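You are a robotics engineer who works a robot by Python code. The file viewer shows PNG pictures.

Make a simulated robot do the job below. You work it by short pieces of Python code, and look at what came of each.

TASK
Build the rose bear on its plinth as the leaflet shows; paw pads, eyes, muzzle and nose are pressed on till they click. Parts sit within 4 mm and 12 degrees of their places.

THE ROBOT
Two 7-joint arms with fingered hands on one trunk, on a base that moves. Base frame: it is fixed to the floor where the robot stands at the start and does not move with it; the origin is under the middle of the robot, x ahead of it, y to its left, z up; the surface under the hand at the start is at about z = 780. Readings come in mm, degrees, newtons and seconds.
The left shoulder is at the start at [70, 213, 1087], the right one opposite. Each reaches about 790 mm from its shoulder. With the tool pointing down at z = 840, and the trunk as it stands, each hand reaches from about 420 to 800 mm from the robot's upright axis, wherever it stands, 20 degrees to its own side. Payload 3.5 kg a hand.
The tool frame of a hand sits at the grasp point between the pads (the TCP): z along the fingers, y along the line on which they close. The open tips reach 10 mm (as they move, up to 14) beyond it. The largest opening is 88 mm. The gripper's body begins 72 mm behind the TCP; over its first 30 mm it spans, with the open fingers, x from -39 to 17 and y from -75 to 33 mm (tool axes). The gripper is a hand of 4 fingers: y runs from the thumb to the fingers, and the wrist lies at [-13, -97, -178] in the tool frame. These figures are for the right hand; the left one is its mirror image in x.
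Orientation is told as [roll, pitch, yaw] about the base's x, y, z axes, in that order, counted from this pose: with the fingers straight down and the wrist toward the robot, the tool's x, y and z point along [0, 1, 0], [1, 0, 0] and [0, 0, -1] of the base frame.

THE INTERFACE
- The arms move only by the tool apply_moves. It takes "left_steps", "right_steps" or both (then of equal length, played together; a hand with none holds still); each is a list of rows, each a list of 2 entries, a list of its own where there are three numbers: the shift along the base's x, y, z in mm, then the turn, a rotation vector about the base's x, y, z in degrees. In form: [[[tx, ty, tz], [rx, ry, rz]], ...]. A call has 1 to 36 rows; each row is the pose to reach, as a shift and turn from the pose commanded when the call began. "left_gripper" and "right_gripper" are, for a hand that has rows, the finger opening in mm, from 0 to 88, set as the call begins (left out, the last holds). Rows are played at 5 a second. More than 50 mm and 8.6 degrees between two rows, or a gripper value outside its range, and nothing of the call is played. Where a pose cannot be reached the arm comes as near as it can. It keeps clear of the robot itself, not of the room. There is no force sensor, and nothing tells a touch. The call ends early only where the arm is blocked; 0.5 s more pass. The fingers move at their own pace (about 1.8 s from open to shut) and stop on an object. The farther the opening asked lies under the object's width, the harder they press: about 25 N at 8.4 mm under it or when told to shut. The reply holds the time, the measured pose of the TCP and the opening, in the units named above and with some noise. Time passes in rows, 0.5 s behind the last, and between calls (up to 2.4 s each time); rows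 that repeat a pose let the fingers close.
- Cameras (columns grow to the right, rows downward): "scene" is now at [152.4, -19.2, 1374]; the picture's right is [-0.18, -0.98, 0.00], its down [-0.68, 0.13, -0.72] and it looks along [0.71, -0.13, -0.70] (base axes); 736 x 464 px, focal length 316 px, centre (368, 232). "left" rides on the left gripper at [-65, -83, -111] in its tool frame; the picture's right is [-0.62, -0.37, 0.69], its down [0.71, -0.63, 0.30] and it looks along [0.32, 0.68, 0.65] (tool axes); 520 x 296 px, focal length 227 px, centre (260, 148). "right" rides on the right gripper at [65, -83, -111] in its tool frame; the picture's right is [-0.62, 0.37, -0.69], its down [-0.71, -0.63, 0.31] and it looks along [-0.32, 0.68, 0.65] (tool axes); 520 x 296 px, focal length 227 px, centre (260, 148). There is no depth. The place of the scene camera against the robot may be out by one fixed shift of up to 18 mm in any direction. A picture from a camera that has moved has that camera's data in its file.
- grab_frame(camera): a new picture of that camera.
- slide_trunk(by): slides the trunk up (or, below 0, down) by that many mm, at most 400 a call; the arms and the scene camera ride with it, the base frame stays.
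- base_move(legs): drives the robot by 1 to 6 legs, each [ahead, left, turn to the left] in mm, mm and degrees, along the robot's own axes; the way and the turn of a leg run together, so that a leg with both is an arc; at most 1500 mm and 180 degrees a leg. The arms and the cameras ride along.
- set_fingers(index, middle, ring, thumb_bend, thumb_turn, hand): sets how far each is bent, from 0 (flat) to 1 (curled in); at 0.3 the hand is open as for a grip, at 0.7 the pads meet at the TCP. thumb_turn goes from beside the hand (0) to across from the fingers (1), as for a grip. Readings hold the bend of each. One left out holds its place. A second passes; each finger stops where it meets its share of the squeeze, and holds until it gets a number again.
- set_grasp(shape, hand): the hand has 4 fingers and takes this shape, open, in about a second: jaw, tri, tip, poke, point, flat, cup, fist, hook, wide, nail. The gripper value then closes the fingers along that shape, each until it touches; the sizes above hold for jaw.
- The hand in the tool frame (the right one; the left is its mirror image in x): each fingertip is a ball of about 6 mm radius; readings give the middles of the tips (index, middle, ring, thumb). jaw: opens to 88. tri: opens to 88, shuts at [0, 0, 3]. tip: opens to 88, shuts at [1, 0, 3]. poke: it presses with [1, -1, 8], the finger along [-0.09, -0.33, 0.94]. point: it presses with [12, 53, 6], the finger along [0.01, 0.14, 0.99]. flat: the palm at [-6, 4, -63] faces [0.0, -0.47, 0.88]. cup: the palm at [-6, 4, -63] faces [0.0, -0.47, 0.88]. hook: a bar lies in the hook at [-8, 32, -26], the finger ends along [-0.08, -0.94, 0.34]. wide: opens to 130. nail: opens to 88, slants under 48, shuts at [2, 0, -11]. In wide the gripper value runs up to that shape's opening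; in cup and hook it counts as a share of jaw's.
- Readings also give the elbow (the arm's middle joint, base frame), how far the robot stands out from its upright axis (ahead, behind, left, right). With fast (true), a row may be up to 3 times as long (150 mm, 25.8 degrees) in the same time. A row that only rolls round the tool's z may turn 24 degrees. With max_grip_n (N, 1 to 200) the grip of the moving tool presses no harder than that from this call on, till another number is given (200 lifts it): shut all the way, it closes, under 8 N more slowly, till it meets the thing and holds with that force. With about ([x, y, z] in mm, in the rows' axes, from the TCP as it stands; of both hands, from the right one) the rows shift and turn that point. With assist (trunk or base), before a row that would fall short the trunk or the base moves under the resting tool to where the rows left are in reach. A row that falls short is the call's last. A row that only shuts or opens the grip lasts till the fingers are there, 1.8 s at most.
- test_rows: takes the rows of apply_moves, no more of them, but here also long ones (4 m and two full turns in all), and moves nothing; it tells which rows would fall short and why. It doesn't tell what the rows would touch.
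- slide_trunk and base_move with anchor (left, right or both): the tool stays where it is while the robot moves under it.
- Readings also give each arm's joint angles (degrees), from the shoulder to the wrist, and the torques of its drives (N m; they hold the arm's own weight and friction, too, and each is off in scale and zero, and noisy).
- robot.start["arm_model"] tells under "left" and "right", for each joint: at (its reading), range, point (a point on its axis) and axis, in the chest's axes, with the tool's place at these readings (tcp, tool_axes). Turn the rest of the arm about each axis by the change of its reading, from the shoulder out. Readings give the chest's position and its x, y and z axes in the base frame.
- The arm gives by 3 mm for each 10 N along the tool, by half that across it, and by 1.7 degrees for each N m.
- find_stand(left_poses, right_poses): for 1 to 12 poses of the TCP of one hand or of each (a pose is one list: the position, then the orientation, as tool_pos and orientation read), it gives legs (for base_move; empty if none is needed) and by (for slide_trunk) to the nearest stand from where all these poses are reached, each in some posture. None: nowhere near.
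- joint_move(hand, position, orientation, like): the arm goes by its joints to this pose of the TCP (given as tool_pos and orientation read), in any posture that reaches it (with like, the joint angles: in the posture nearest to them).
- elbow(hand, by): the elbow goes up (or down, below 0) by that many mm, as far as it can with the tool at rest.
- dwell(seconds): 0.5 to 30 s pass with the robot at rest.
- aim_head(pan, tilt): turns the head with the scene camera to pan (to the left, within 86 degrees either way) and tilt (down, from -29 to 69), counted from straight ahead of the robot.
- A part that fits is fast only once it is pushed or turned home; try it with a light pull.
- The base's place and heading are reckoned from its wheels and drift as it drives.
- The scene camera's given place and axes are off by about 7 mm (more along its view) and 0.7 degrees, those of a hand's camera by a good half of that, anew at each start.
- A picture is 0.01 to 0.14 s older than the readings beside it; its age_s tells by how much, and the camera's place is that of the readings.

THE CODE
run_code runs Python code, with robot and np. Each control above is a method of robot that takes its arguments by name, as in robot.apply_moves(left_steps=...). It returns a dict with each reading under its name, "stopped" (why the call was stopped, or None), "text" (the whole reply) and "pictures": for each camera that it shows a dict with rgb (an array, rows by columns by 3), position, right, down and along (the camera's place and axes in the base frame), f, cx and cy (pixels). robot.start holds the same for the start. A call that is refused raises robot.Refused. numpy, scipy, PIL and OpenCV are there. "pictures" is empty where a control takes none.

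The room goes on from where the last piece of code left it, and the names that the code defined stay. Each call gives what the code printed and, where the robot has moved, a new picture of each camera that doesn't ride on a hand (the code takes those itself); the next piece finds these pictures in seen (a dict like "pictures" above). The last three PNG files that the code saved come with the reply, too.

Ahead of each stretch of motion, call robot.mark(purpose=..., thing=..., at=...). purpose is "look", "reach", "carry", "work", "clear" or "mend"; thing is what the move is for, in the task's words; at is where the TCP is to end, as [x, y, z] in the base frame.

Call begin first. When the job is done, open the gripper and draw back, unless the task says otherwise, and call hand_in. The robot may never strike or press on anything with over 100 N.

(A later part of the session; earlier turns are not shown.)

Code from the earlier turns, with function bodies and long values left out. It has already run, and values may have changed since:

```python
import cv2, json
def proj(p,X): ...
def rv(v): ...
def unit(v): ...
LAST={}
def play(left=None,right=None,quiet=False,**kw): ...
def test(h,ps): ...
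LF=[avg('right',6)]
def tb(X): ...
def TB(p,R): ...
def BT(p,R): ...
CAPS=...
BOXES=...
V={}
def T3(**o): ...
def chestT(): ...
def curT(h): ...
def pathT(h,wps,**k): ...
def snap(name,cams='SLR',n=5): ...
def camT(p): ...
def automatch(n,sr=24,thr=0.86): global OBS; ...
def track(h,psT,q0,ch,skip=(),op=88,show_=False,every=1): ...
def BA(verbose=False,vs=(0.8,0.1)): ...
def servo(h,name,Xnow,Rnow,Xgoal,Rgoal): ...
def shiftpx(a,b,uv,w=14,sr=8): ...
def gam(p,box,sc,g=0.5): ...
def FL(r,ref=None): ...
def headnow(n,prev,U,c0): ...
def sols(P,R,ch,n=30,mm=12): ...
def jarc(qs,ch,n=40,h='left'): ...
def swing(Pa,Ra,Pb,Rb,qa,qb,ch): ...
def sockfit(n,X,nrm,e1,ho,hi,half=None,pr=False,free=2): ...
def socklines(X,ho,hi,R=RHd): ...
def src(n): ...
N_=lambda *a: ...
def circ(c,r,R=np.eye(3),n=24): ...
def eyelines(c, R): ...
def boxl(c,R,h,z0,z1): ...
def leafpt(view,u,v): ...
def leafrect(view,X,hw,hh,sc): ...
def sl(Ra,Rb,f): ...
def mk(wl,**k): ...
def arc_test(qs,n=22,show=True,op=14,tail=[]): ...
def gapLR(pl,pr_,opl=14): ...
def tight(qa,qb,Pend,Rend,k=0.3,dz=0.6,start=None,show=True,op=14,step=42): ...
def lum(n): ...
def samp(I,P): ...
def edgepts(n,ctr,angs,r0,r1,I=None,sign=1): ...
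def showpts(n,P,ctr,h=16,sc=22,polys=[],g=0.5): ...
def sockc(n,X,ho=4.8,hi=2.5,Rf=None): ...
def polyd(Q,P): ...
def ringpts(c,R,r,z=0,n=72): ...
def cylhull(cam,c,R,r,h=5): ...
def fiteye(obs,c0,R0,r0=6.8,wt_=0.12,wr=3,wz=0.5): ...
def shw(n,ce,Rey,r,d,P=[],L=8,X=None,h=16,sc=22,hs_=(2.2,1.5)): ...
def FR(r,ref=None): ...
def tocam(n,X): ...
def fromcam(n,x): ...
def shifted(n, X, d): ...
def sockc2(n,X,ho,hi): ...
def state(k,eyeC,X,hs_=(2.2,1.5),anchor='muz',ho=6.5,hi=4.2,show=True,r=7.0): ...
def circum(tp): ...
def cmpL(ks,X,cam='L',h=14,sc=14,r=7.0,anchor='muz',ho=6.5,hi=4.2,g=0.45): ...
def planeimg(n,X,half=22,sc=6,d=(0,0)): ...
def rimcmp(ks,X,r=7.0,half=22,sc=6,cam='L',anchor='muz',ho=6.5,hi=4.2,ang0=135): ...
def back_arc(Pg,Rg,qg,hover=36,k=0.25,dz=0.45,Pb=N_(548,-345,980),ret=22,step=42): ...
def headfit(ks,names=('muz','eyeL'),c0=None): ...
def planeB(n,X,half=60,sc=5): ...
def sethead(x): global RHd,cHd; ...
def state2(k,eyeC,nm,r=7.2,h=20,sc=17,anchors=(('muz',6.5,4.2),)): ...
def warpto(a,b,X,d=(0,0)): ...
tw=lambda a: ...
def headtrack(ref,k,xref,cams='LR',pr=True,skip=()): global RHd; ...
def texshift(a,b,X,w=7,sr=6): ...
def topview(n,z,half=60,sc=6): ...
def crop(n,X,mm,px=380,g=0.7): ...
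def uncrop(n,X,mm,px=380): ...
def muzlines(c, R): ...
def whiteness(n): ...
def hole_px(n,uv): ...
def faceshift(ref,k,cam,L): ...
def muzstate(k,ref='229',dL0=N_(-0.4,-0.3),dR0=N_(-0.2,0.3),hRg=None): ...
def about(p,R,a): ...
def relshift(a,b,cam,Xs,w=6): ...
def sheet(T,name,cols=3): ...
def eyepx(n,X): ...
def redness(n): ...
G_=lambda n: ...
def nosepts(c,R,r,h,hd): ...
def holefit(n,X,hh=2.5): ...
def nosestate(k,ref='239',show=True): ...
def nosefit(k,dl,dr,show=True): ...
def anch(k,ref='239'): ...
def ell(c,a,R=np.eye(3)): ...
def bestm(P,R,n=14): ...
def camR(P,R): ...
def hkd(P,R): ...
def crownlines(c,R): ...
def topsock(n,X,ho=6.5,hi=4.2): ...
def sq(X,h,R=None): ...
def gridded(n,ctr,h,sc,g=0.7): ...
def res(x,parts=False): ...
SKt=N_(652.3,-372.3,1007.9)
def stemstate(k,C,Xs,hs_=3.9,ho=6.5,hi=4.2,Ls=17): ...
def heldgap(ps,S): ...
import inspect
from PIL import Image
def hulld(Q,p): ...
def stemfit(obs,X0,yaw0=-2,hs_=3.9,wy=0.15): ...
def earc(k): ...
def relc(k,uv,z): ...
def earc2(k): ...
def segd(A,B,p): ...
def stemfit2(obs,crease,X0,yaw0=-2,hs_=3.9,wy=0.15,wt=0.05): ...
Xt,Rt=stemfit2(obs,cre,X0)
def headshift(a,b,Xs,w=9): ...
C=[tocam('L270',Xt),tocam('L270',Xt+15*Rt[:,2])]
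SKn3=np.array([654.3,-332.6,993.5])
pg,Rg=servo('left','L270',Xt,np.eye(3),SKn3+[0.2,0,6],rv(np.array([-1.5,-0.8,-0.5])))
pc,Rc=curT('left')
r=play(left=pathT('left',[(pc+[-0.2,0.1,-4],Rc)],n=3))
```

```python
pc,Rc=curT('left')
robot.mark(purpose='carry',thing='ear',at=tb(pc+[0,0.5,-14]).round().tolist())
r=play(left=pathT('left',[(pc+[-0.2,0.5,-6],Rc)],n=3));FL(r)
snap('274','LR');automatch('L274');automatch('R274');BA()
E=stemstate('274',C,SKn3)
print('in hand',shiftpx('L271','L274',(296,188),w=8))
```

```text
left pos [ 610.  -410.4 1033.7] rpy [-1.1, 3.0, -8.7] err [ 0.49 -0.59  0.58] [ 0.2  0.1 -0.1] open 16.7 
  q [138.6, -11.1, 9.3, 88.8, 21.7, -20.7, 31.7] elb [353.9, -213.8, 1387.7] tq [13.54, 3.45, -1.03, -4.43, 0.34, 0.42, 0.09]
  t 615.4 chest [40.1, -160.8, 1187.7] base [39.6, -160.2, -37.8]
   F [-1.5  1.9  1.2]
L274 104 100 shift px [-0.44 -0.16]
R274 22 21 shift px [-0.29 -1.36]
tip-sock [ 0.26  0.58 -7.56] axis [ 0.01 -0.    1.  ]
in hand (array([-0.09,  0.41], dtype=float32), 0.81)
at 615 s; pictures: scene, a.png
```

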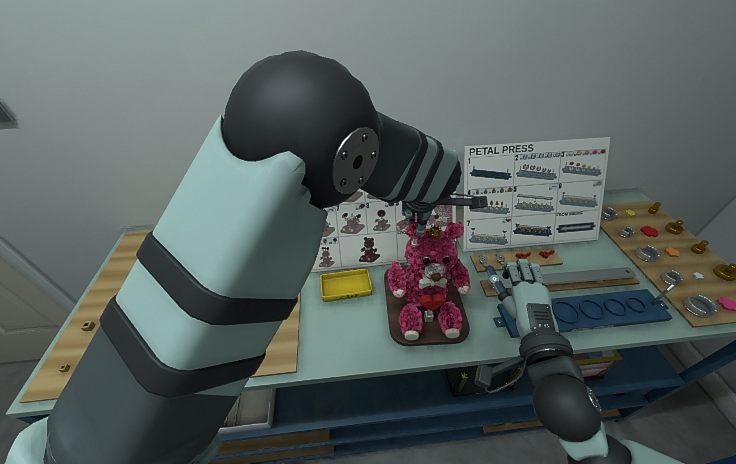

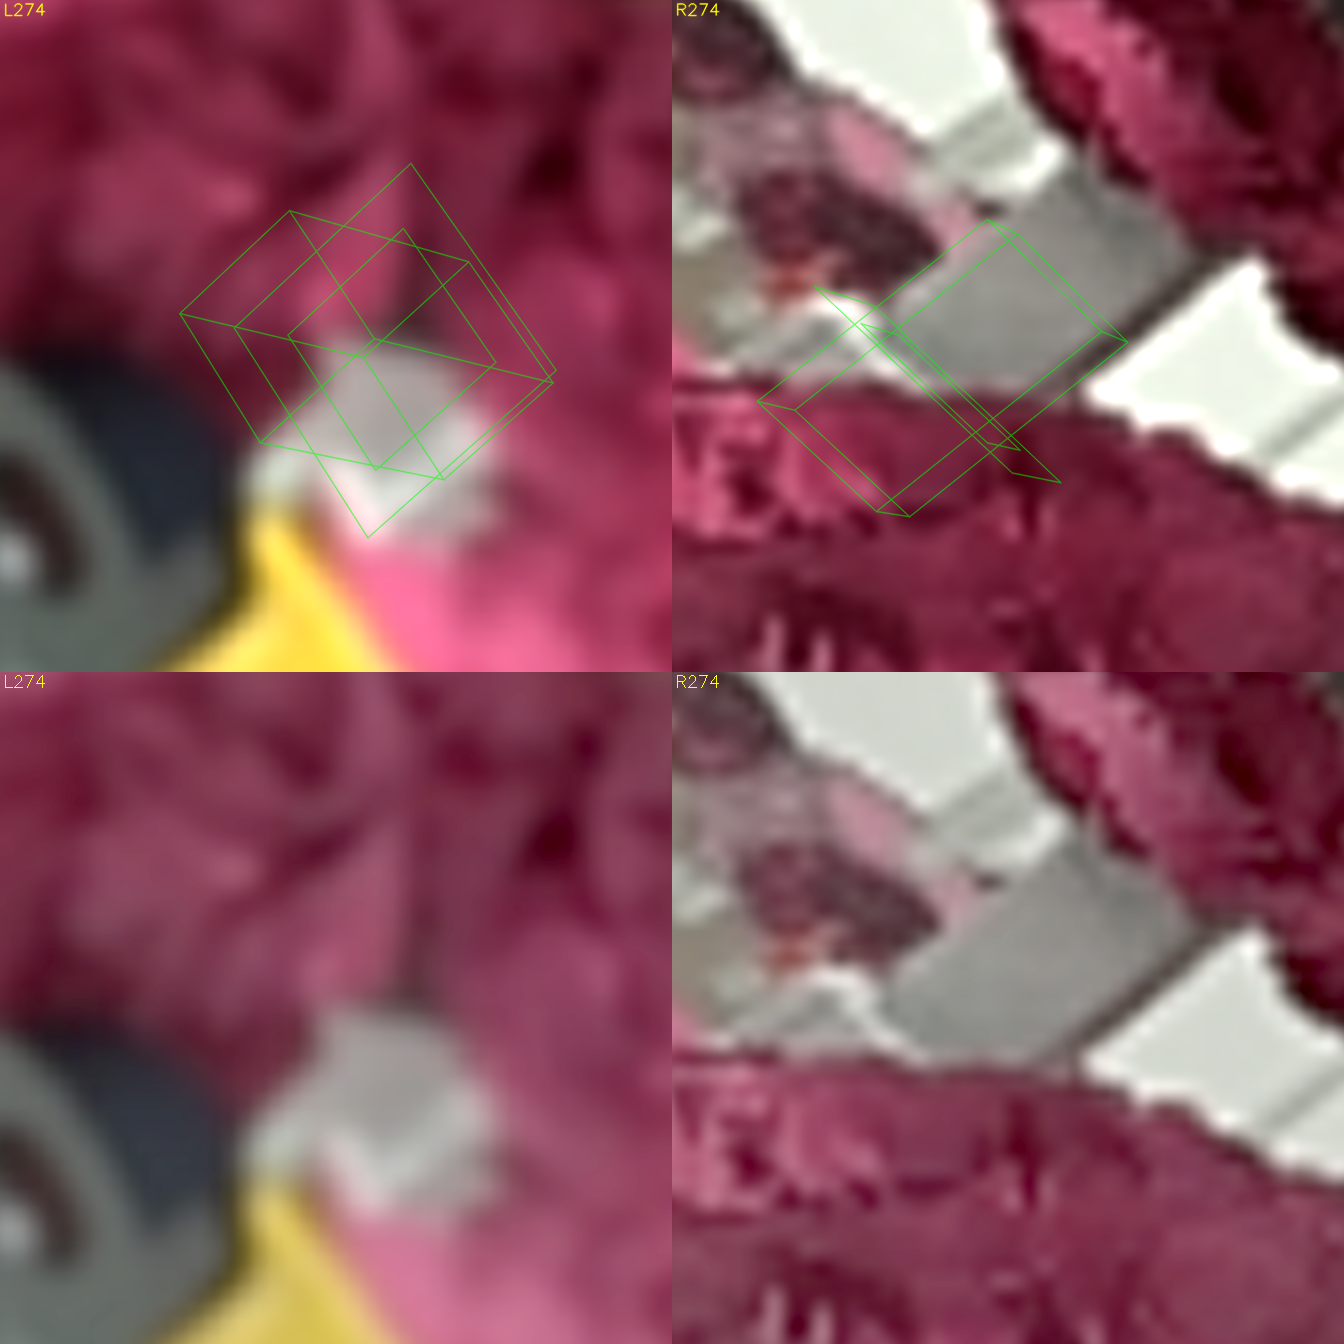

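```python
pc,Rc=curT('left');tqL0=np.array(LAST['left_joint torques'])
robot.mark(purpose='work',thing='ear',at=tb(pc+[0,0,-11]).round().tolist())
r=play(left=pathT('left',[(pc+[0,-0.2,-11],Rc)],n=4));FL(r)
snap('275','LR');automatch('L275');automatch('R275');BA()
E=stemstate('275',C,SKn3)
print('in hand',shiftpx('L271','L275',(296,188),w=8))
cc=np.round(proj(camT(V['R275']),SKt+[0,0,2]))
T=[showpts('R'+k,[],cc+[0,5],72,6,g=0.7) for k in('274','275')]
sheet(T,'b.png',cols=2)
```

```text
left pos [ 608.7 -409.4 1025.6] rpy [-1.1, 2.8, -8.6] err [-0.79  0.6   3.48] [ 0.17 -0.1   0.  ] open 16.8 
  q [137.5, -11.2, 9.3, 88.9, 21.8, -19.5, 32.1] elb [356.8, -215.3, 1382.5] tq [10.71, 1.93, -0.51, -3.61, -0.02, 0.05, 0.11]
  t 616.4 chest [38.1, -159.7, 1188.6] base [39.6, -160.2, -37.8]
   F [ 0.8 -2.1 -5.7]
L275 102 98 shift px [0.03 0.11]
R275 23 21 shift px [-0.27 -1.29]
tip-sock [  0.44   0.22 -15.53] axis [ 0. -0.  1.]
in hand (array([-0.81,  0.87], dtype=float32), 0.67)
at 617 s; pictures: scene, a.png, b.png
```

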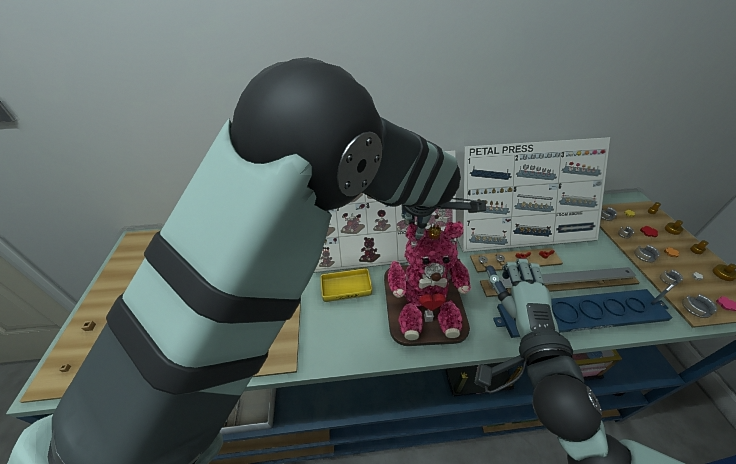

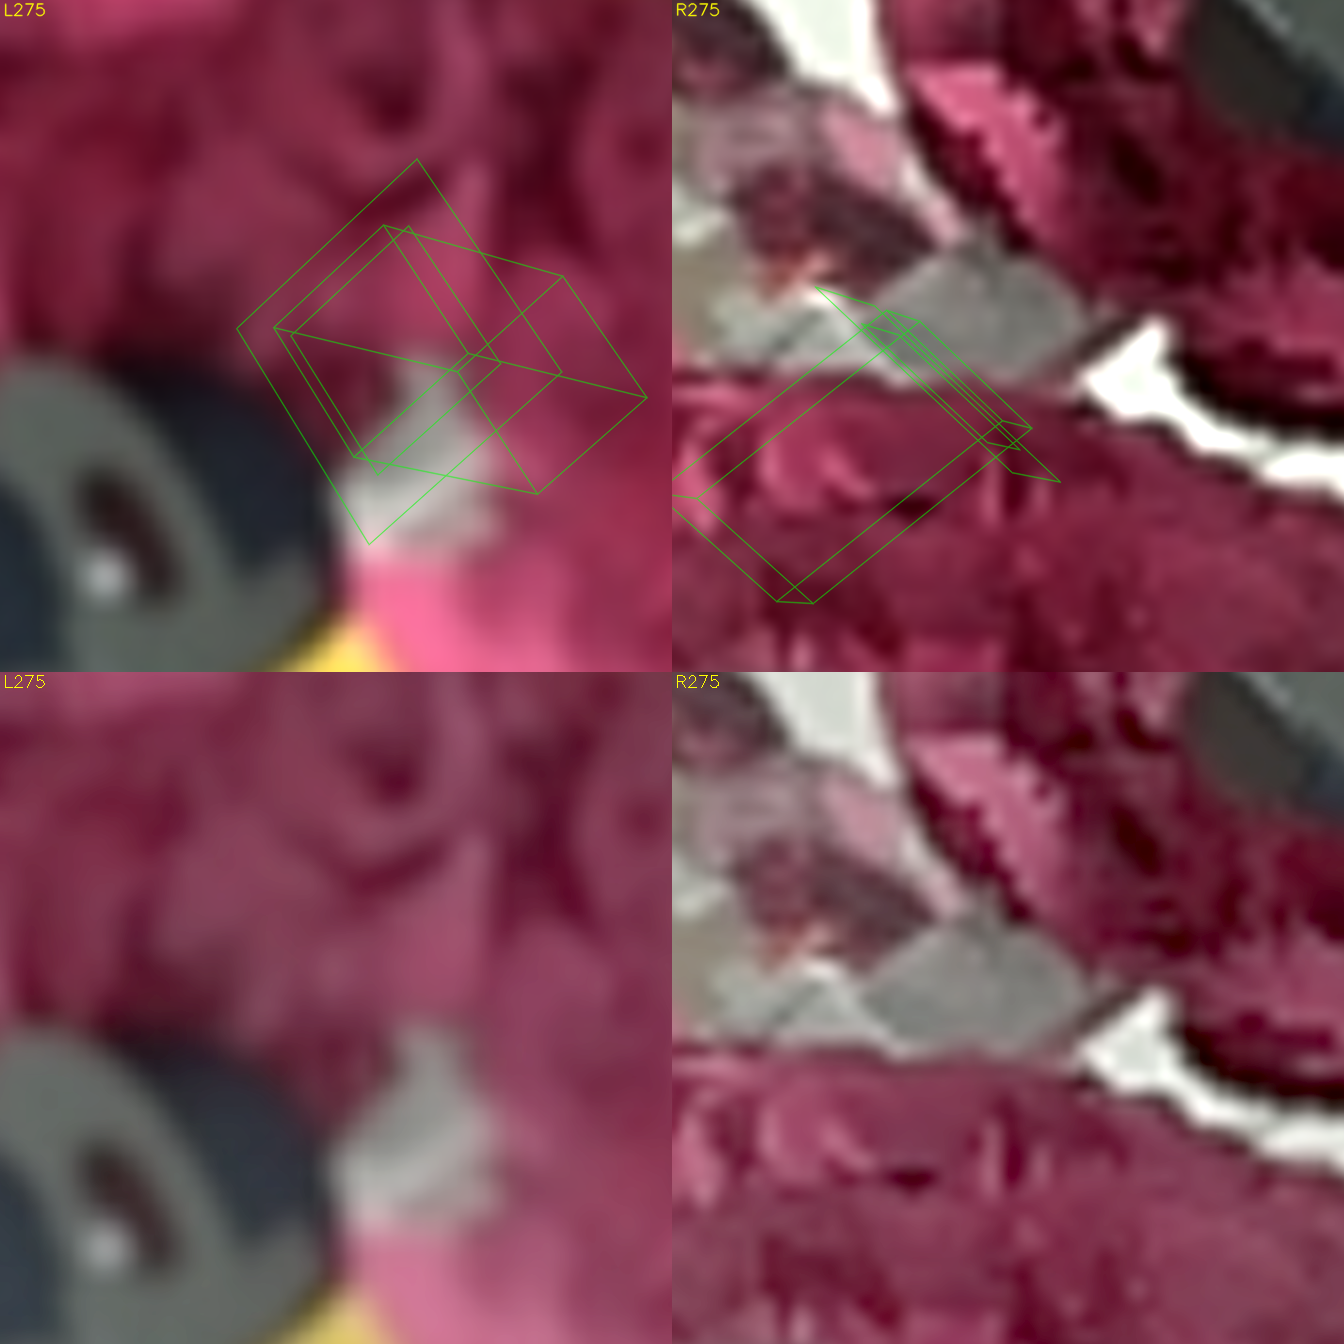

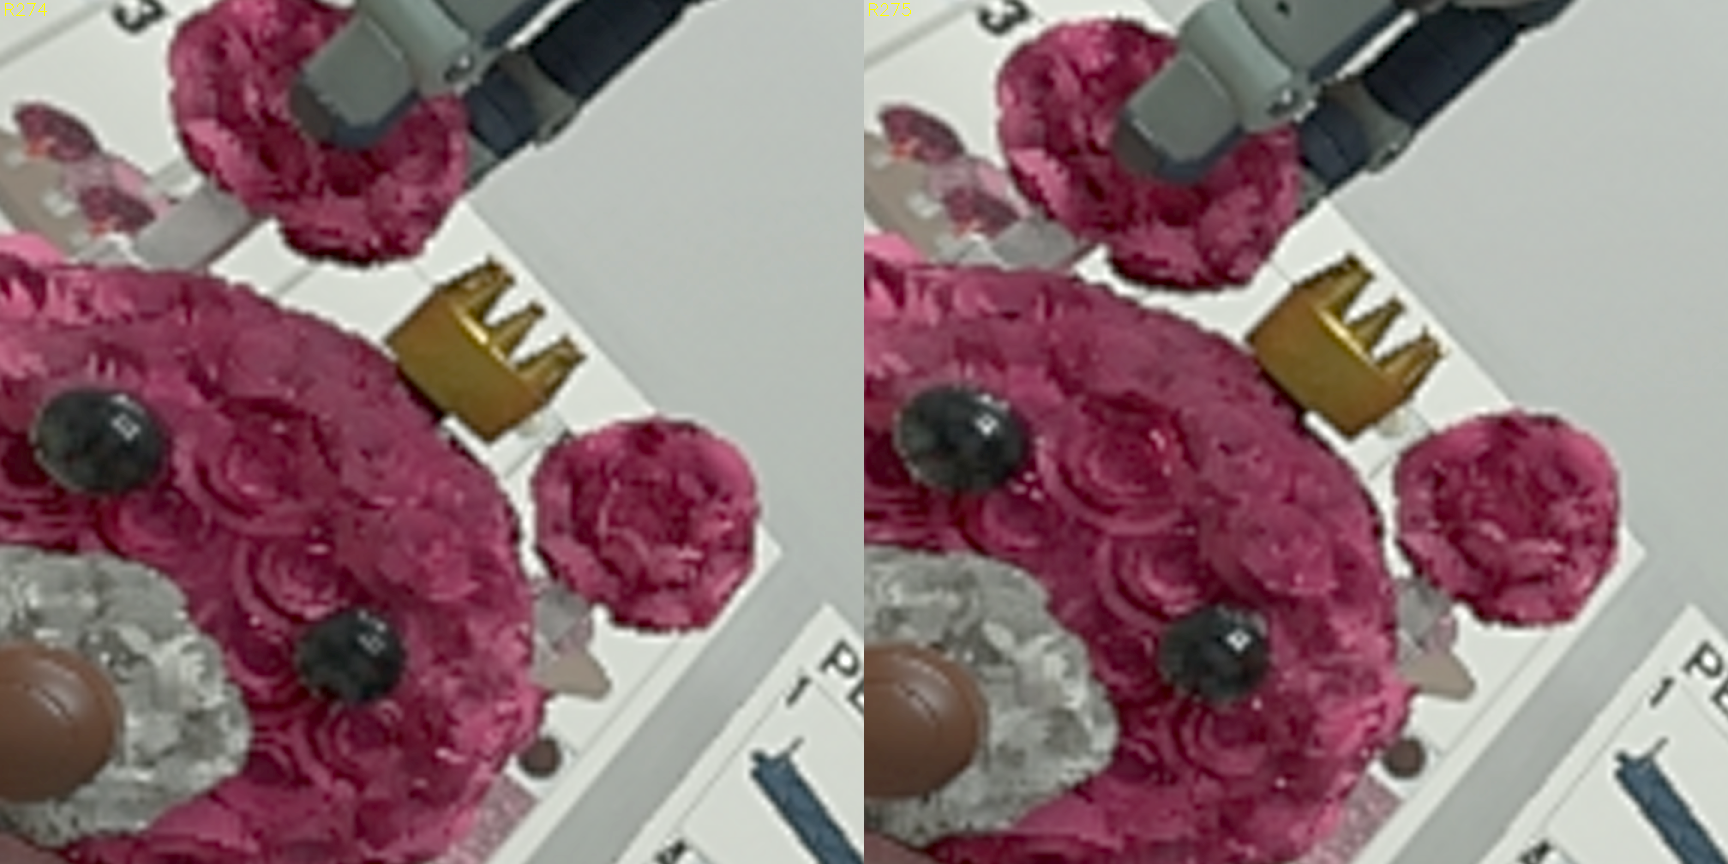

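```python
def segd(C,a,b):
    a=np.array(a,float);b=np.array(b,float);d=b-a;t=np.clip((C-a)@d/max(d@d,1e-9),0,1);return np.linalg.norm(C-a-t[:,None]*d,axis=1)
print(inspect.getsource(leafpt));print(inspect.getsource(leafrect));print(type(LF), LF if not hasattr(LF,'shape') or LF.size<50 else LF.shape)
```

```text
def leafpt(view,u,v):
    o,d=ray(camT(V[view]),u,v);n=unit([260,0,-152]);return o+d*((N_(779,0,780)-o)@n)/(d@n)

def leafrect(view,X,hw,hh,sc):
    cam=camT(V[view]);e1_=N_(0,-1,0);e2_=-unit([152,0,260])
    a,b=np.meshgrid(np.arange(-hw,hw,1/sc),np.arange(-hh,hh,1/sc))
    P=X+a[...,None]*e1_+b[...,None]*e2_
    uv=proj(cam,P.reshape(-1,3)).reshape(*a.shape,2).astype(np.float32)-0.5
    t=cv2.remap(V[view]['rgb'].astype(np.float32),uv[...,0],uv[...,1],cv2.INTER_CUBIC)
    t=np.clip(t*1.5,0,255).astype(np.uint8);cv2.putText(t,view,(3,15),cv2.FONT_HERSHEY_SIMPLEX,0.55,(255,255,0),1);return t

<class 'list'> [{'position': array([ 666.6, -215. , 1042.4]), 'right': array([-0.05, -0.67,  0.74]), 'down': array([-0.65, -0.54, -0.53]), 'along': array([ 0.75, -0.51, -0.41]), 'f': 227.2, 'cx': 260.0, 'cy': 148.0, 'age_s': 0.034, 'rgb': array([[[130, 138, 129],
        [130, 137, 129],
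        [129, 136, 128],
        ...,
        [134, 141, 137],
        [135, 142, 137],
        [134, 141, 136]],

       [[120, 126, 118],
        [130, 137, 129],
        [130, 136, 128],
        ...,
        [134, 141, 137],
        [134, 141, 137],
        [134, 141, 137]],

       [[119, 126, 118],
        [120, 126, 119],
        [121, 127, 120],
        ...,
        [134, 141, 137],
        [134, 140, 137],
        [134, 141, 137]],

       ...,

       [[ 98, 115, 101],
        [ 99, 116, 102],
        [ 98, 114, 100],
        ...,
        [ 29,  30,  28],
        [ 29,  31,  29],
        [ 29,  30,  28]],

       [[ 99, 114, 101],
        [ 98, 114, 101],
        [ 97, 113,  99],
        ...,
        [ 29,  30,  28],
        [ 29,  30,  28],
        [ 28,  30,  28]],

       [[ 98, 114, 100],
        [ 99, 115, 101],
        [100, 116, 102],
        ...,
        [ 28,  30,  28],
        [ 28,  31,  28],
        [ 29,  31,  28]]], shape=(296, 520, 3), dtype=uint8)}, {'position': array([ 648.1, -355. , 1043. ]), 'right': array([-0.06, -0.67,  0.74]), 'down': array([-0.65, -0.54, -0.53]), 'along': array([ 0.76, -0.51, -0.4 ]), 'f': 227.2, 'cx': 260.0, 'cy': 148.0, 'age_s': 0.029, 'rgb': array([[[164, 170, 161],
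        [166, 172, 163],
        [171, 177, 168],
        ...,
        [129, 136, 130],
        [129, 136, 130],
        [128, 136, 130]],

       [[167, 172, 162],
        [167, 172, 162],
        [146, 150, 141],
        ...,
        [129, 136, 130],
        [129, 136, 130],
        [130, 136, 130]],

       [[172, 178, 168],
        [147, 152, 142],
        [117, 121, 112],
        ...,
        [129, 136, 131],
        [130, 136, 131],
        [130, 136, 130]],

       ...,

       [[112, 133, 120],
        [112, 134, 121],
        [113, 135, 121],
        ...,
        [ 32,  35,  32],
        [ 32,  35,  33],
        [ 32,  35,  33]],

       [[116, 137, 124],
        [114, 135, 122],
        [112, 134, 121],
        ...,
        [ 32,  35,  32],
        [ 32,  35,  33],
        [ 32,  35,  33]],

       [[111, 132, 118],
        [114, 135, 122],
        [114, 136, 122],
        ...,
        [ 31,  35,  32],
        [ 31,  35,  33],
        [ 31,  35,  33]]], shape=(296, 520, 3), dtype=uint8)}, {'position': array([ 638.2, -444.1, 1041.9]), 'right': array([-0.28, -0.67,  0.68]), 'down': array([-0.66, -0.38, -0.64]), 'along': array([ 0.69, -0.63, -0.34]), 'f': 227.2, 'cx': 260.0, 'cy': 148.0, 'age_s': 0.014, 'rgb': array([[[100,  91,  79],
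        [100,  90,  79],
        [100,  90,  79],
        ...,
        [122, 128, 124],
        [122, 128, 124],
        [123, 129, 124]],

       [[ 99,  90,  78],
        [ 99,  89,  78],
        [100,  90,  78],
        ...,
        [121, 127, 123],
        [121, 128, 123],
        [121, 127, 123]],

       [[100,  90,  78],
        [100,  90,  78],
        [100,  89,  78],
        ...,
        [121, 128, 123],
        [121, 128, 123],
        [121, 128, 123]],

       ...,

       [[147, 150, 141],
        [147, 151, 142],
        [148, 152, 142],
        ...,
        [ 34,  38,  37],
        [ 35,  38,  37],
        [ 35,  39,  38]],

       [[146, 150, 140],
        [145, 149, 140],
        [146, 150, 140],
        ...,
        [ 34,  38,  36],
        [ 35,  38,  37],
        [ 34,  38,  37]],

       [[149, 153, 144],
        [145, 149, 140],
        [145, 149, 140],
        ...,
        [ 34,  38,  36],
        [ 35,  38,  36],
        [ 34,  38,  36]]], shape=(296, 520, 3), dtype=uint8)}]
at 617 s; pictures: none, as the robot has not moved
```

```python
Xf=leafpt('S263',370,249);print(Xf)
sc_=[]
for k,v in V.items():
    try: cam=camT(v)
    except Exception: continue
    z=(Xf-cam['position'])@cam['along']
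    if z<50: continue
    u=proj(cam,Xf);H_,W_=v['rgb'].shape[:2]
    if not(25<u[0]<W_-25 and 25<u[1]<H_-25): continue
    a=proj(cam,Xf+[0,-1,0])-u;b=proj(cam,Xf+unit([152,0,260]))-u
    sc_.append((abs(a[0]*b[1]-a[1]*b[0])**0.5*(0.6 if k[0]=='L' else 1),k))
sc_.sort(reverse=True);print([(round(a,2),k) for a,k in sc_[:24]])
T=[leafrect(k,Xf,50,55,4.5) for a,k in sc_[:12]]
sheet(T,'a.png',cols=4)
```

```text
[ 804.25 -249.14  823.19]
[(np.float64(1.4), 'F1'), (np.float64(0.77), 'R188'), (np.float64(0.77), 'R187'), (np.float64(0.77), 'R184'), (np.float64(0.76), 'R177'), (np.float64(0.76), 'R182'), (np.float64(0.76), 'R186'), (np.float64(0.76), 'R185'), (np.float64(0.76), 'R183'), (np.float64(0.76), 'R169'), (np.float64(0.76), 'R173'), (np.float64(0.76), 'R172'), (np.float64(0.76), 'R176'), (np.float64(0.76), 'R175'), (np.float64(0.76), 'R174'), (np.float64(0.72), 'R189'), (np.float64(0.7), 'R194'), (np.float64(0.7), 'R203'), (np.float64(0.7), 'R233'), (np.float64(0.69), 'R201'), (np.float64(0.69), 'R220'), (np.float64(0.69), 'R199'), (np.float64(0.69), 'R197'), (np.float64(0.69), 'R230')]
at 617 s; pictures: a.png
```

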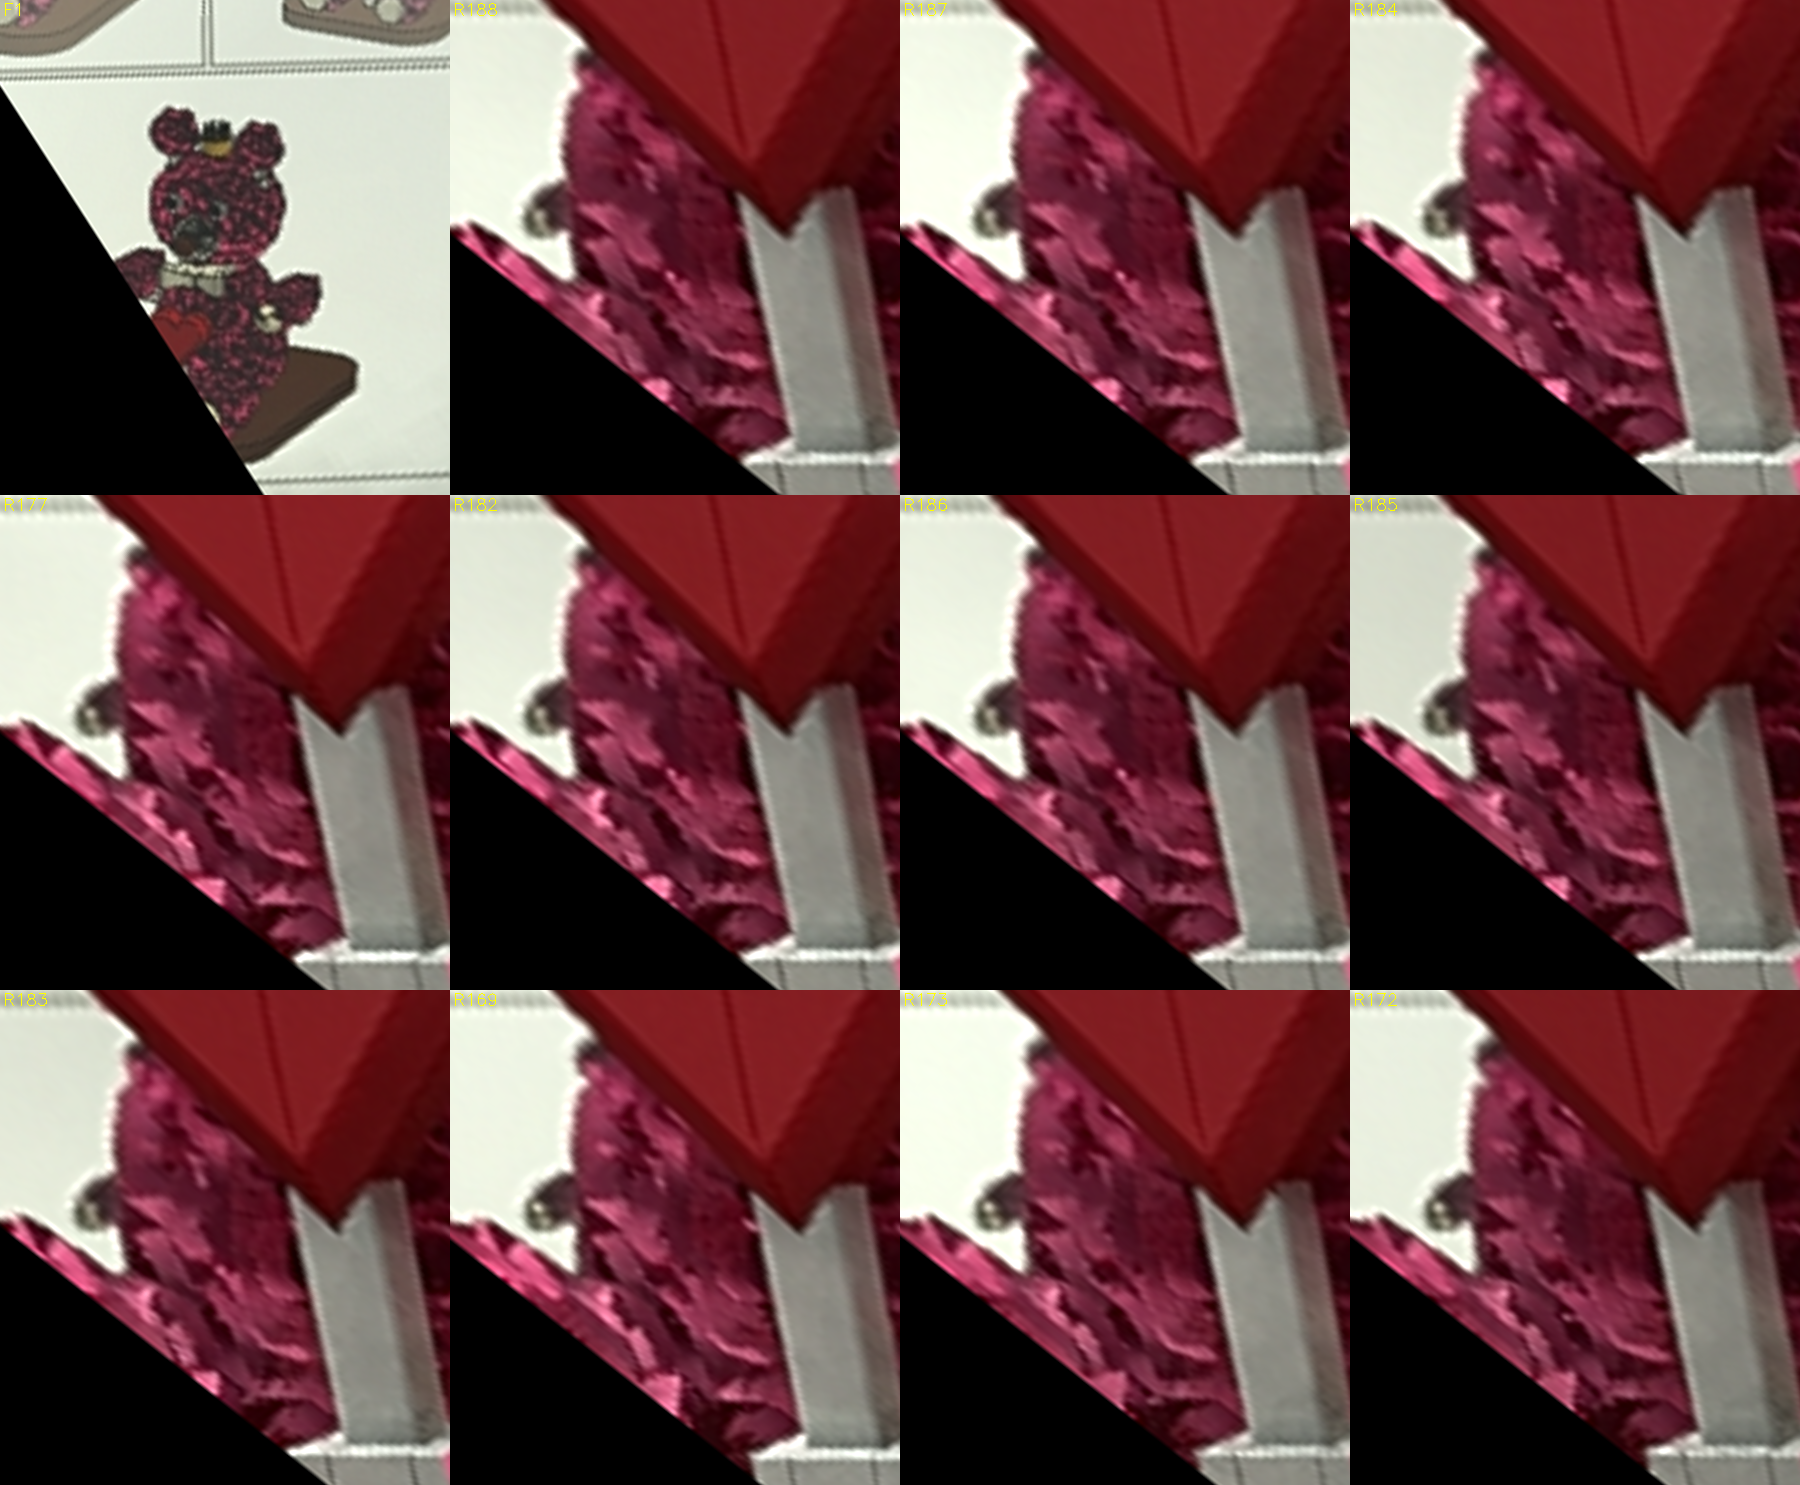

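```python
e2=unit([152,0,260])
Xh=Xf+e2*16+[0,2,0]
t=leafrect('F1',Xh,24,22,24)
Image.fromarray(t).save('a.png')
```

```text
at 617 s; pictures: a.png
```

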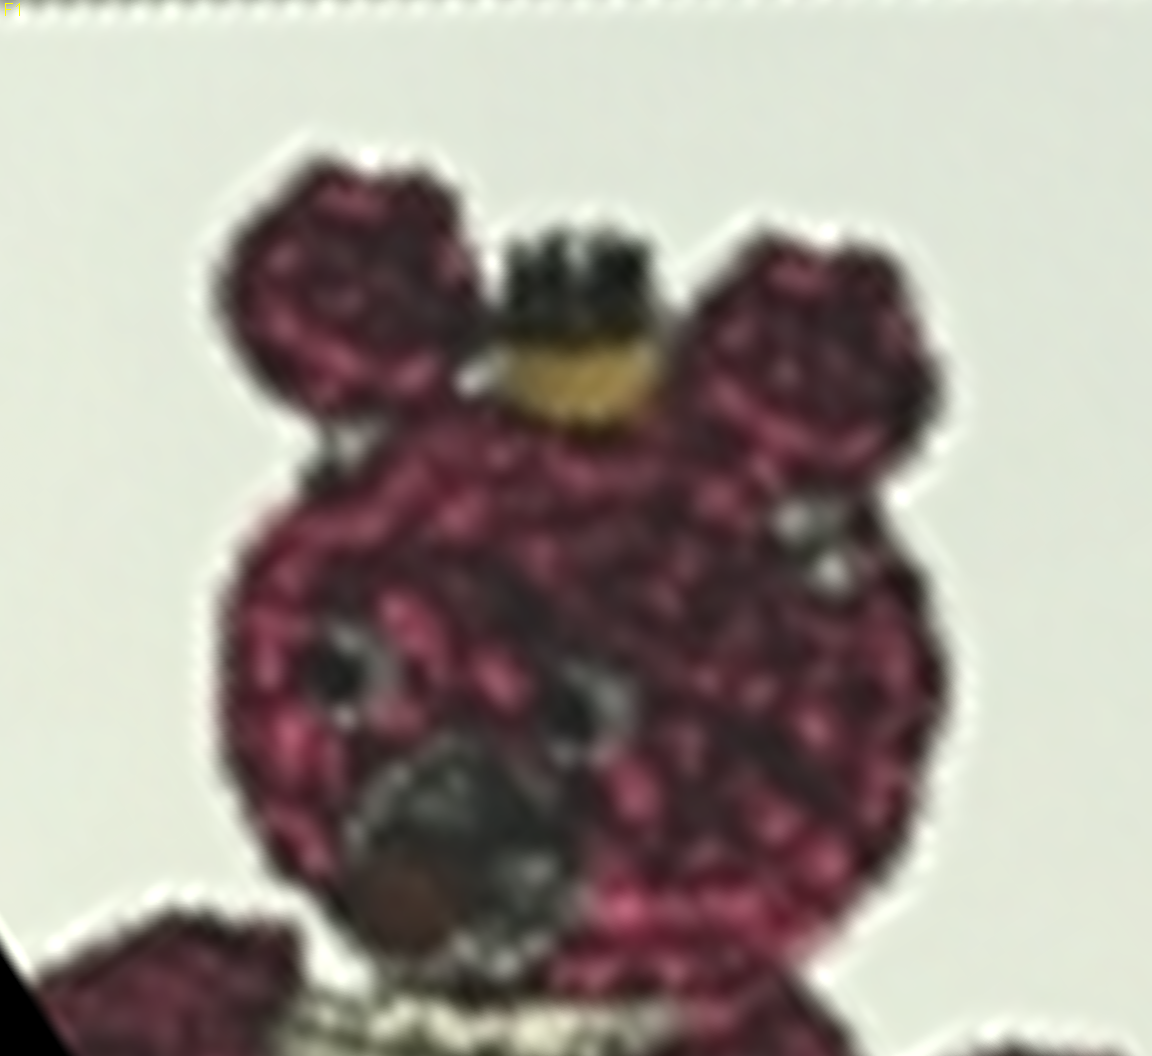

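```python
pc,Rc=curT('left')
CAPS['earL']=(np.array([654.3,-332.6,1022.]),np.array([654.3,-332.6,1023.]),13)
Pu=pc+[-2,4,55]
ps=[TB(pc+np.array(d),Rc) for d in([0,0,2.6],[0,0,3.2],[0,0,4.5],[0,0,13],[-0.5,1,32],[-2,4,55])]
t=test('left',ps);assert 'every row is in reach' in t
print(track('left',[BT(*p) for p in ps],LAST['left_joint angles'],chestT(),op=46,show_=True))
robot.mark(purpose='clear',thing='ear',at=tb(Pu).round().tolist())
r=play(left=ps,left_gripper=46)
snap('276','SLR');automatch('L276');automatch('R276');BA()
Image.fromarray(np.vstack([cv2.resize(V[k]['rgb'],None,fx=2.5,fy=2.5,interpolation=cv2.INTER_CUBIC) for k in('L276','R276')]).astype(np.uint8)).save('a.png')
print(LAST['right_opening'],LAST['right_shape'],LAST['right_bend'])
```

```text
0 [ 656. -335. 1025.] [135.  -6.  17.  87.  32. -18.  26.] 0.0 [('earL', 6), ('head', 11)] [('earL', 142)] 113
1 [ 656. -335. 1025.] [133.  -0.  25.  86.  41. -15.  20.] 0.0 [('earL', 6), ('head', 12)] [('earL', 143)] 132
2 [ 656. -335. 1027.] [129.   5.  34.  84.  51. -11.  14.] 0.0 [('earL', 6), ('head', 13)] [('earL', 144)] 153
3 [ 656. -335. 1035.] [130.   5.  35.  84.  51. -12.  13.] 0.0 [('earL', 9), ('head', 20)] [('earL', 152)] 150
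4 [ 656. -334. 1054.] [133.   5.  35.  83.  52. -14.  12.] 0.0 [('earL', 20), ('crownOn', 32)] [('earL', 170)] 144
5 [ 654. -331. 1077.] [135.   5.  35.  83.  53. -17.  11.] 0.0 [('earL', 37), ('crownOn', 47)] [('earL', 192)] 138
(array([135.26,   5.33,  35.23,  82.96,  53.33, -16.53,  10.85]), array([ -0.,  17.,   6., 142., 113.]))
left pos [ 606.9 -406.6 1076.5] rpy [-1.1, 3.0, -8.6] err [-1.08 -0.81 -0.62] [0.2 0.1 0. ] open 45.0 
  q [143.8, -10.5, 9.6, 88.6, 21.7, -25.9, 29.8] elb [341.5, -198.6, 1405.9] tq [12.5, 2.5, -1.16, -5.3, 0.39, 0.29, 0.06]
  t 618.7 chest [38.6, -159.9, 1188.5] base [39.6, -160.2, -37.8]
L276 126 111 shift px [ 0.02 -0.01]
R276 23 22 shift px [-0.25 -1.11]
39.6 hook [0.59, 0.54, 0.58, 0.75, 0.13]
at 619 s; pictures: scene, a.png
```

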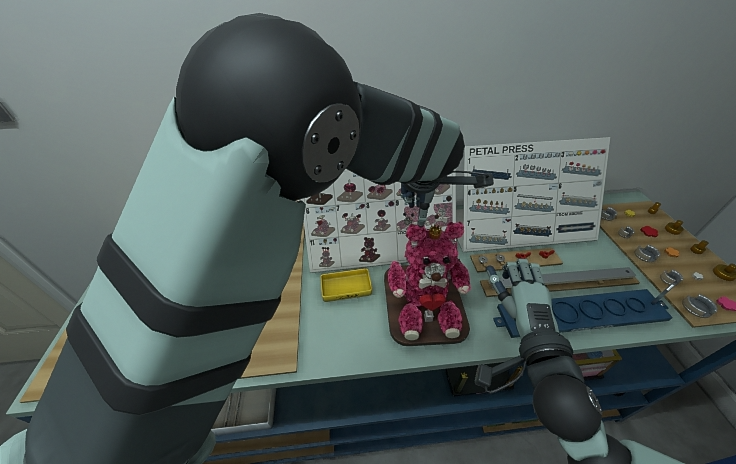

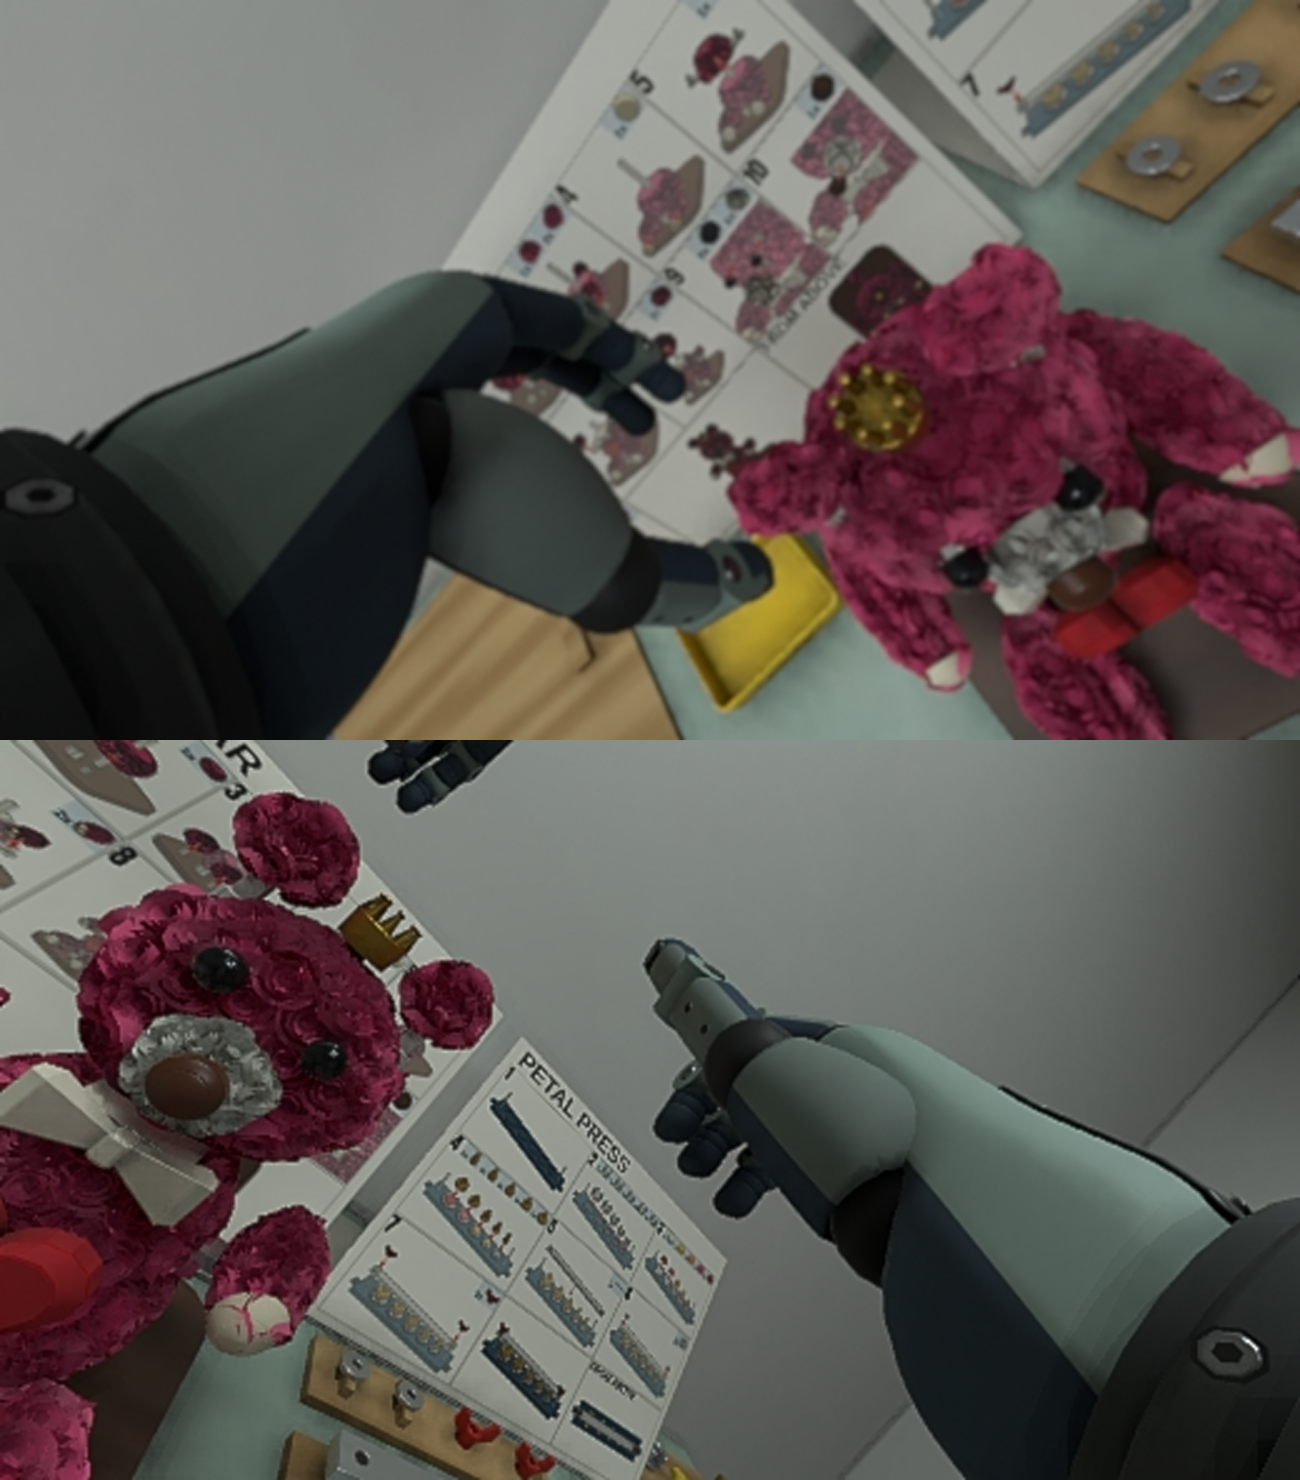

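```python
for k in CAPS: print(k,[np.round(x,1).tolist() if hasattr(x,'__len__') else x for x in CAPS[k]])
print(BOXES)
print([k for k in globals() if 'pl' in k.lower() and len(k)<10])
S=V['S276']['rgb']
Image.fromarray(gam(V['S276'],(375,210,485,355),9,0.7)).save('a.png')
```

```text
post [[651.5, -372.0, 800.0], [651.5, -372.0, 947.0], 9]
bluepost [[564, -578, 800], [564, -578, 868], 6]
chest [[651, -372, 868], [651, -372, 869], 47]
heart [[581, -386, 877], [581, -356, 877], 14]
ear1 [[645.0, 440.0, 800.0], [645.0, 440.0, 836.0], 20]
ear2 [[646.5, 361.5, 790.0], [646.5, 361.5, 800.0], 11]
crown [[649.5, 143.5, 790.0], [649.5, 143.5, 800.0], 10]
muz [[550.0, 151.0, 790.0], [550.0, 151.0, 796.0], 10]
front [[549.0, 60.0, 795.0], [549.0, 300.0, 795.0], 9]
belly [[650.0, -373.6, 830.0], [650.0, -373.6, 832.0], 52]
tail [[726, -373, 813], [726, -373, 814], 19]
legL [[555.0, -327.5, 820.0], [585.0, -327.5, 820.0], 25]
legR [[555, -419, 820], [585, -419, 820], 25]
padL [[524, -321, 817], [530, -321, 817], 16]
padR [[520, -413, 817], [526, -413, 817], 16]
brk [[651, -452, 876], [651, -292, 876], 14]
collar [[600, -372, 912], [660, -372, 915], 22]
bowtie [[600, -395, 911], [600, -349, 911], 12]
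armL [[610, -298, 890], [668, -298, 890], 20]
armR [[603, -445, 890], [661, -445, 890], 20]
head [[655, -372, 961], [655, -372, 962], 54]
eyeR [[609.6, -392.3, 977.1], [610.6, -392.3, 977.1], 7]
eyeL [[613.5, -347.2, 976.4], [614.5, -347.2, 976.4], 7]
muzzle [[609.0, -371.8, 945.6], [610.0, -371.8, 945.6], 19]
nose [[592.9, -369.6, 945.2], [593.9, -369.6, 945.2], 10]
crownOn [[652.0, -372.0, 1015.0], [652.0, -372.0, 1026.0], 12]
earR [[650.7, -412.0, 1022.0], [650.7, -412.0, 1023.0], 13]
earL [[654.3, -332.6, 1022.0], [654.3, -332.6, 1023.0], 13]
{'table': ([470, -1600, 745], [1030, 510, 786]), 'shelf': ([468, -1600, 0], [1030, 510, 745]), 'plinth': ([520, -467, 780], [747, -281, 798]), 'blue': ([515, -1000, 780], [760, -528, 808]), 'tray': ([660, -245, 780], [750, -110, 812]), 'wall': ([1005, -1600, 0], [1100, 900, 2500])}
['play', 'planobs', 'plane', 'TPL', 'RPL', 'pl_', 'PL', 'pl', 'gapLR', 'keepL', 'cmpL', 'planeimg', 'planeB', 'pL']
at 619 s; pictures: a.png
```

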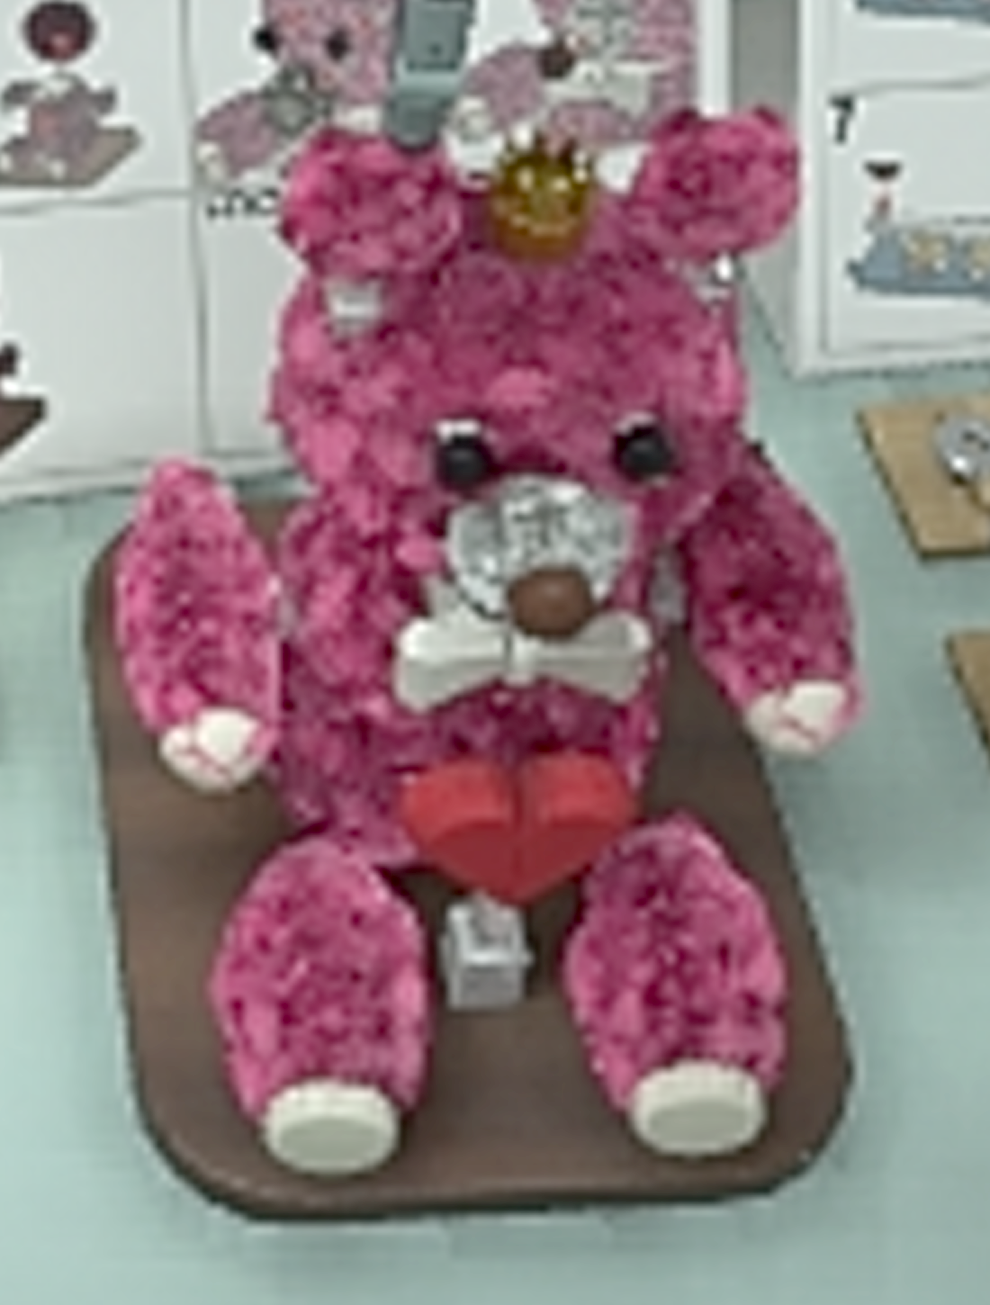

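```python
def blobc(k,uv,rad,f):
    I=V[k]['rgb'].astype(float);m=f(I[...,0],I[...,1],I[...,2]);yy,xx=np.mgrid[:m.shape[0],:m.shape[1]]
    m&=(xx+0.5-uv[0])**2+(yy+0.5-uv[1])**2<rad**2
    ys,xs=np.nonzero(m);Hh=cv2.convexHull(np.c_[xs,ys].astype(np.float32));M=cv2.moments(Hh)
    return np.array([M['m10']/M['m00']+0.5,M['m01']/M['m00']+0.5])
brown=lambda r,g,b:(r>1.25*g)&(r<2.3*g)&(g>1.03*b)&(r>25)
black=lambda r,g,b:(r<1.35*g)&(r<45)
o={}
for nm,f,a,b,ra,rb in[('nose',brown,(1083,585),(186,348),15,19),('eyeL',black,(963,567),(220,230),10,14),('eyeR',black,(1080,490),(323,318),10,12)]:
    ua=blobc('L276',np.array(a)/2.5,ra,f);ub=blobc('R276',np.array(b)/2.5,rb,f);X,e=T3(L276=ua,R276=ub);o[nm]=X;print(nm,ua.round(1),ub.round(1),X.round(1),e)
d=o['eyeL']-o['eyeR'];print('eye yaw',np.degrees(np.arctan2(-d[0],d[1])),'mid',(o['eyeL']+o['eyeR'])/2)
# scene-camera orthoviews of the plinth
def ortho(k,z,u0=500,u1=770,v0=-490,v1=-260,sc=3.5):
    a,b=np.meshgrid(np.arange(v1,v0,-1/sc),np.arange(u1,u0,-1/sc));P=np.c_[b.ravel(),a.ravel(),np.full(a.size,z)]
    uv=proj(camT(V[k]),P).reshape(*a.shape,2).astype(np.float32)-0.5
    t=cv2.remap(V[k]['rgb'].astype(np.float32),uv[...,0],uv[...,1],cv2.INTER_CUBIC);t=(255*(np.clip(t,0,255)/255)**0.7).astype(np.uint8).copy()
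    for v in range(v0,v1,10):
        if v%50==0: cv2.line(t,(int((v1-v)*sc),0),(int((v1-v)*sc),t.shape[0]),(255,255,0),1);cv2.putText(t,str(v),(int((v1-v)*sc)+2,12),0,0.45,(255,255,0),1)
    for u in range(u0,u1,10):
        if u%50==0: cv2.line(t,(0,int((u1-u)*sc)),(t.shape[1],int((u1-u)*sc)),(255,255,0),1);cv2.putText(t,str(u),(2,int((u1-u)*sc)-3),0,0.45,(255,255,0),1)
    return t
sheet([ortho('S276',798),ortho('L276',798)],'a.png',cols=2)
```

```text
nose [433.8 234.3] [ 74.1 140.8] [ 592.2 -370.6  944.1] [[0.3, -0.2], [-0.3, -0.2]]
eyeL [386.9 227.9] [87.  92.1] [ 612.  -349.8  975.2] [[-0.4, 0.3], [0.4, 0.4]]
eyeR [431.7 196.5] [129.8 127.5] [ 609.7 -392.   976.5] [[-0.5, 0.3], [0.4, 0.3]]
eye yaw -3.12479281285293 mid [ 610.81 -370.9   975.86]
at 619 s; pictures: a.png
```

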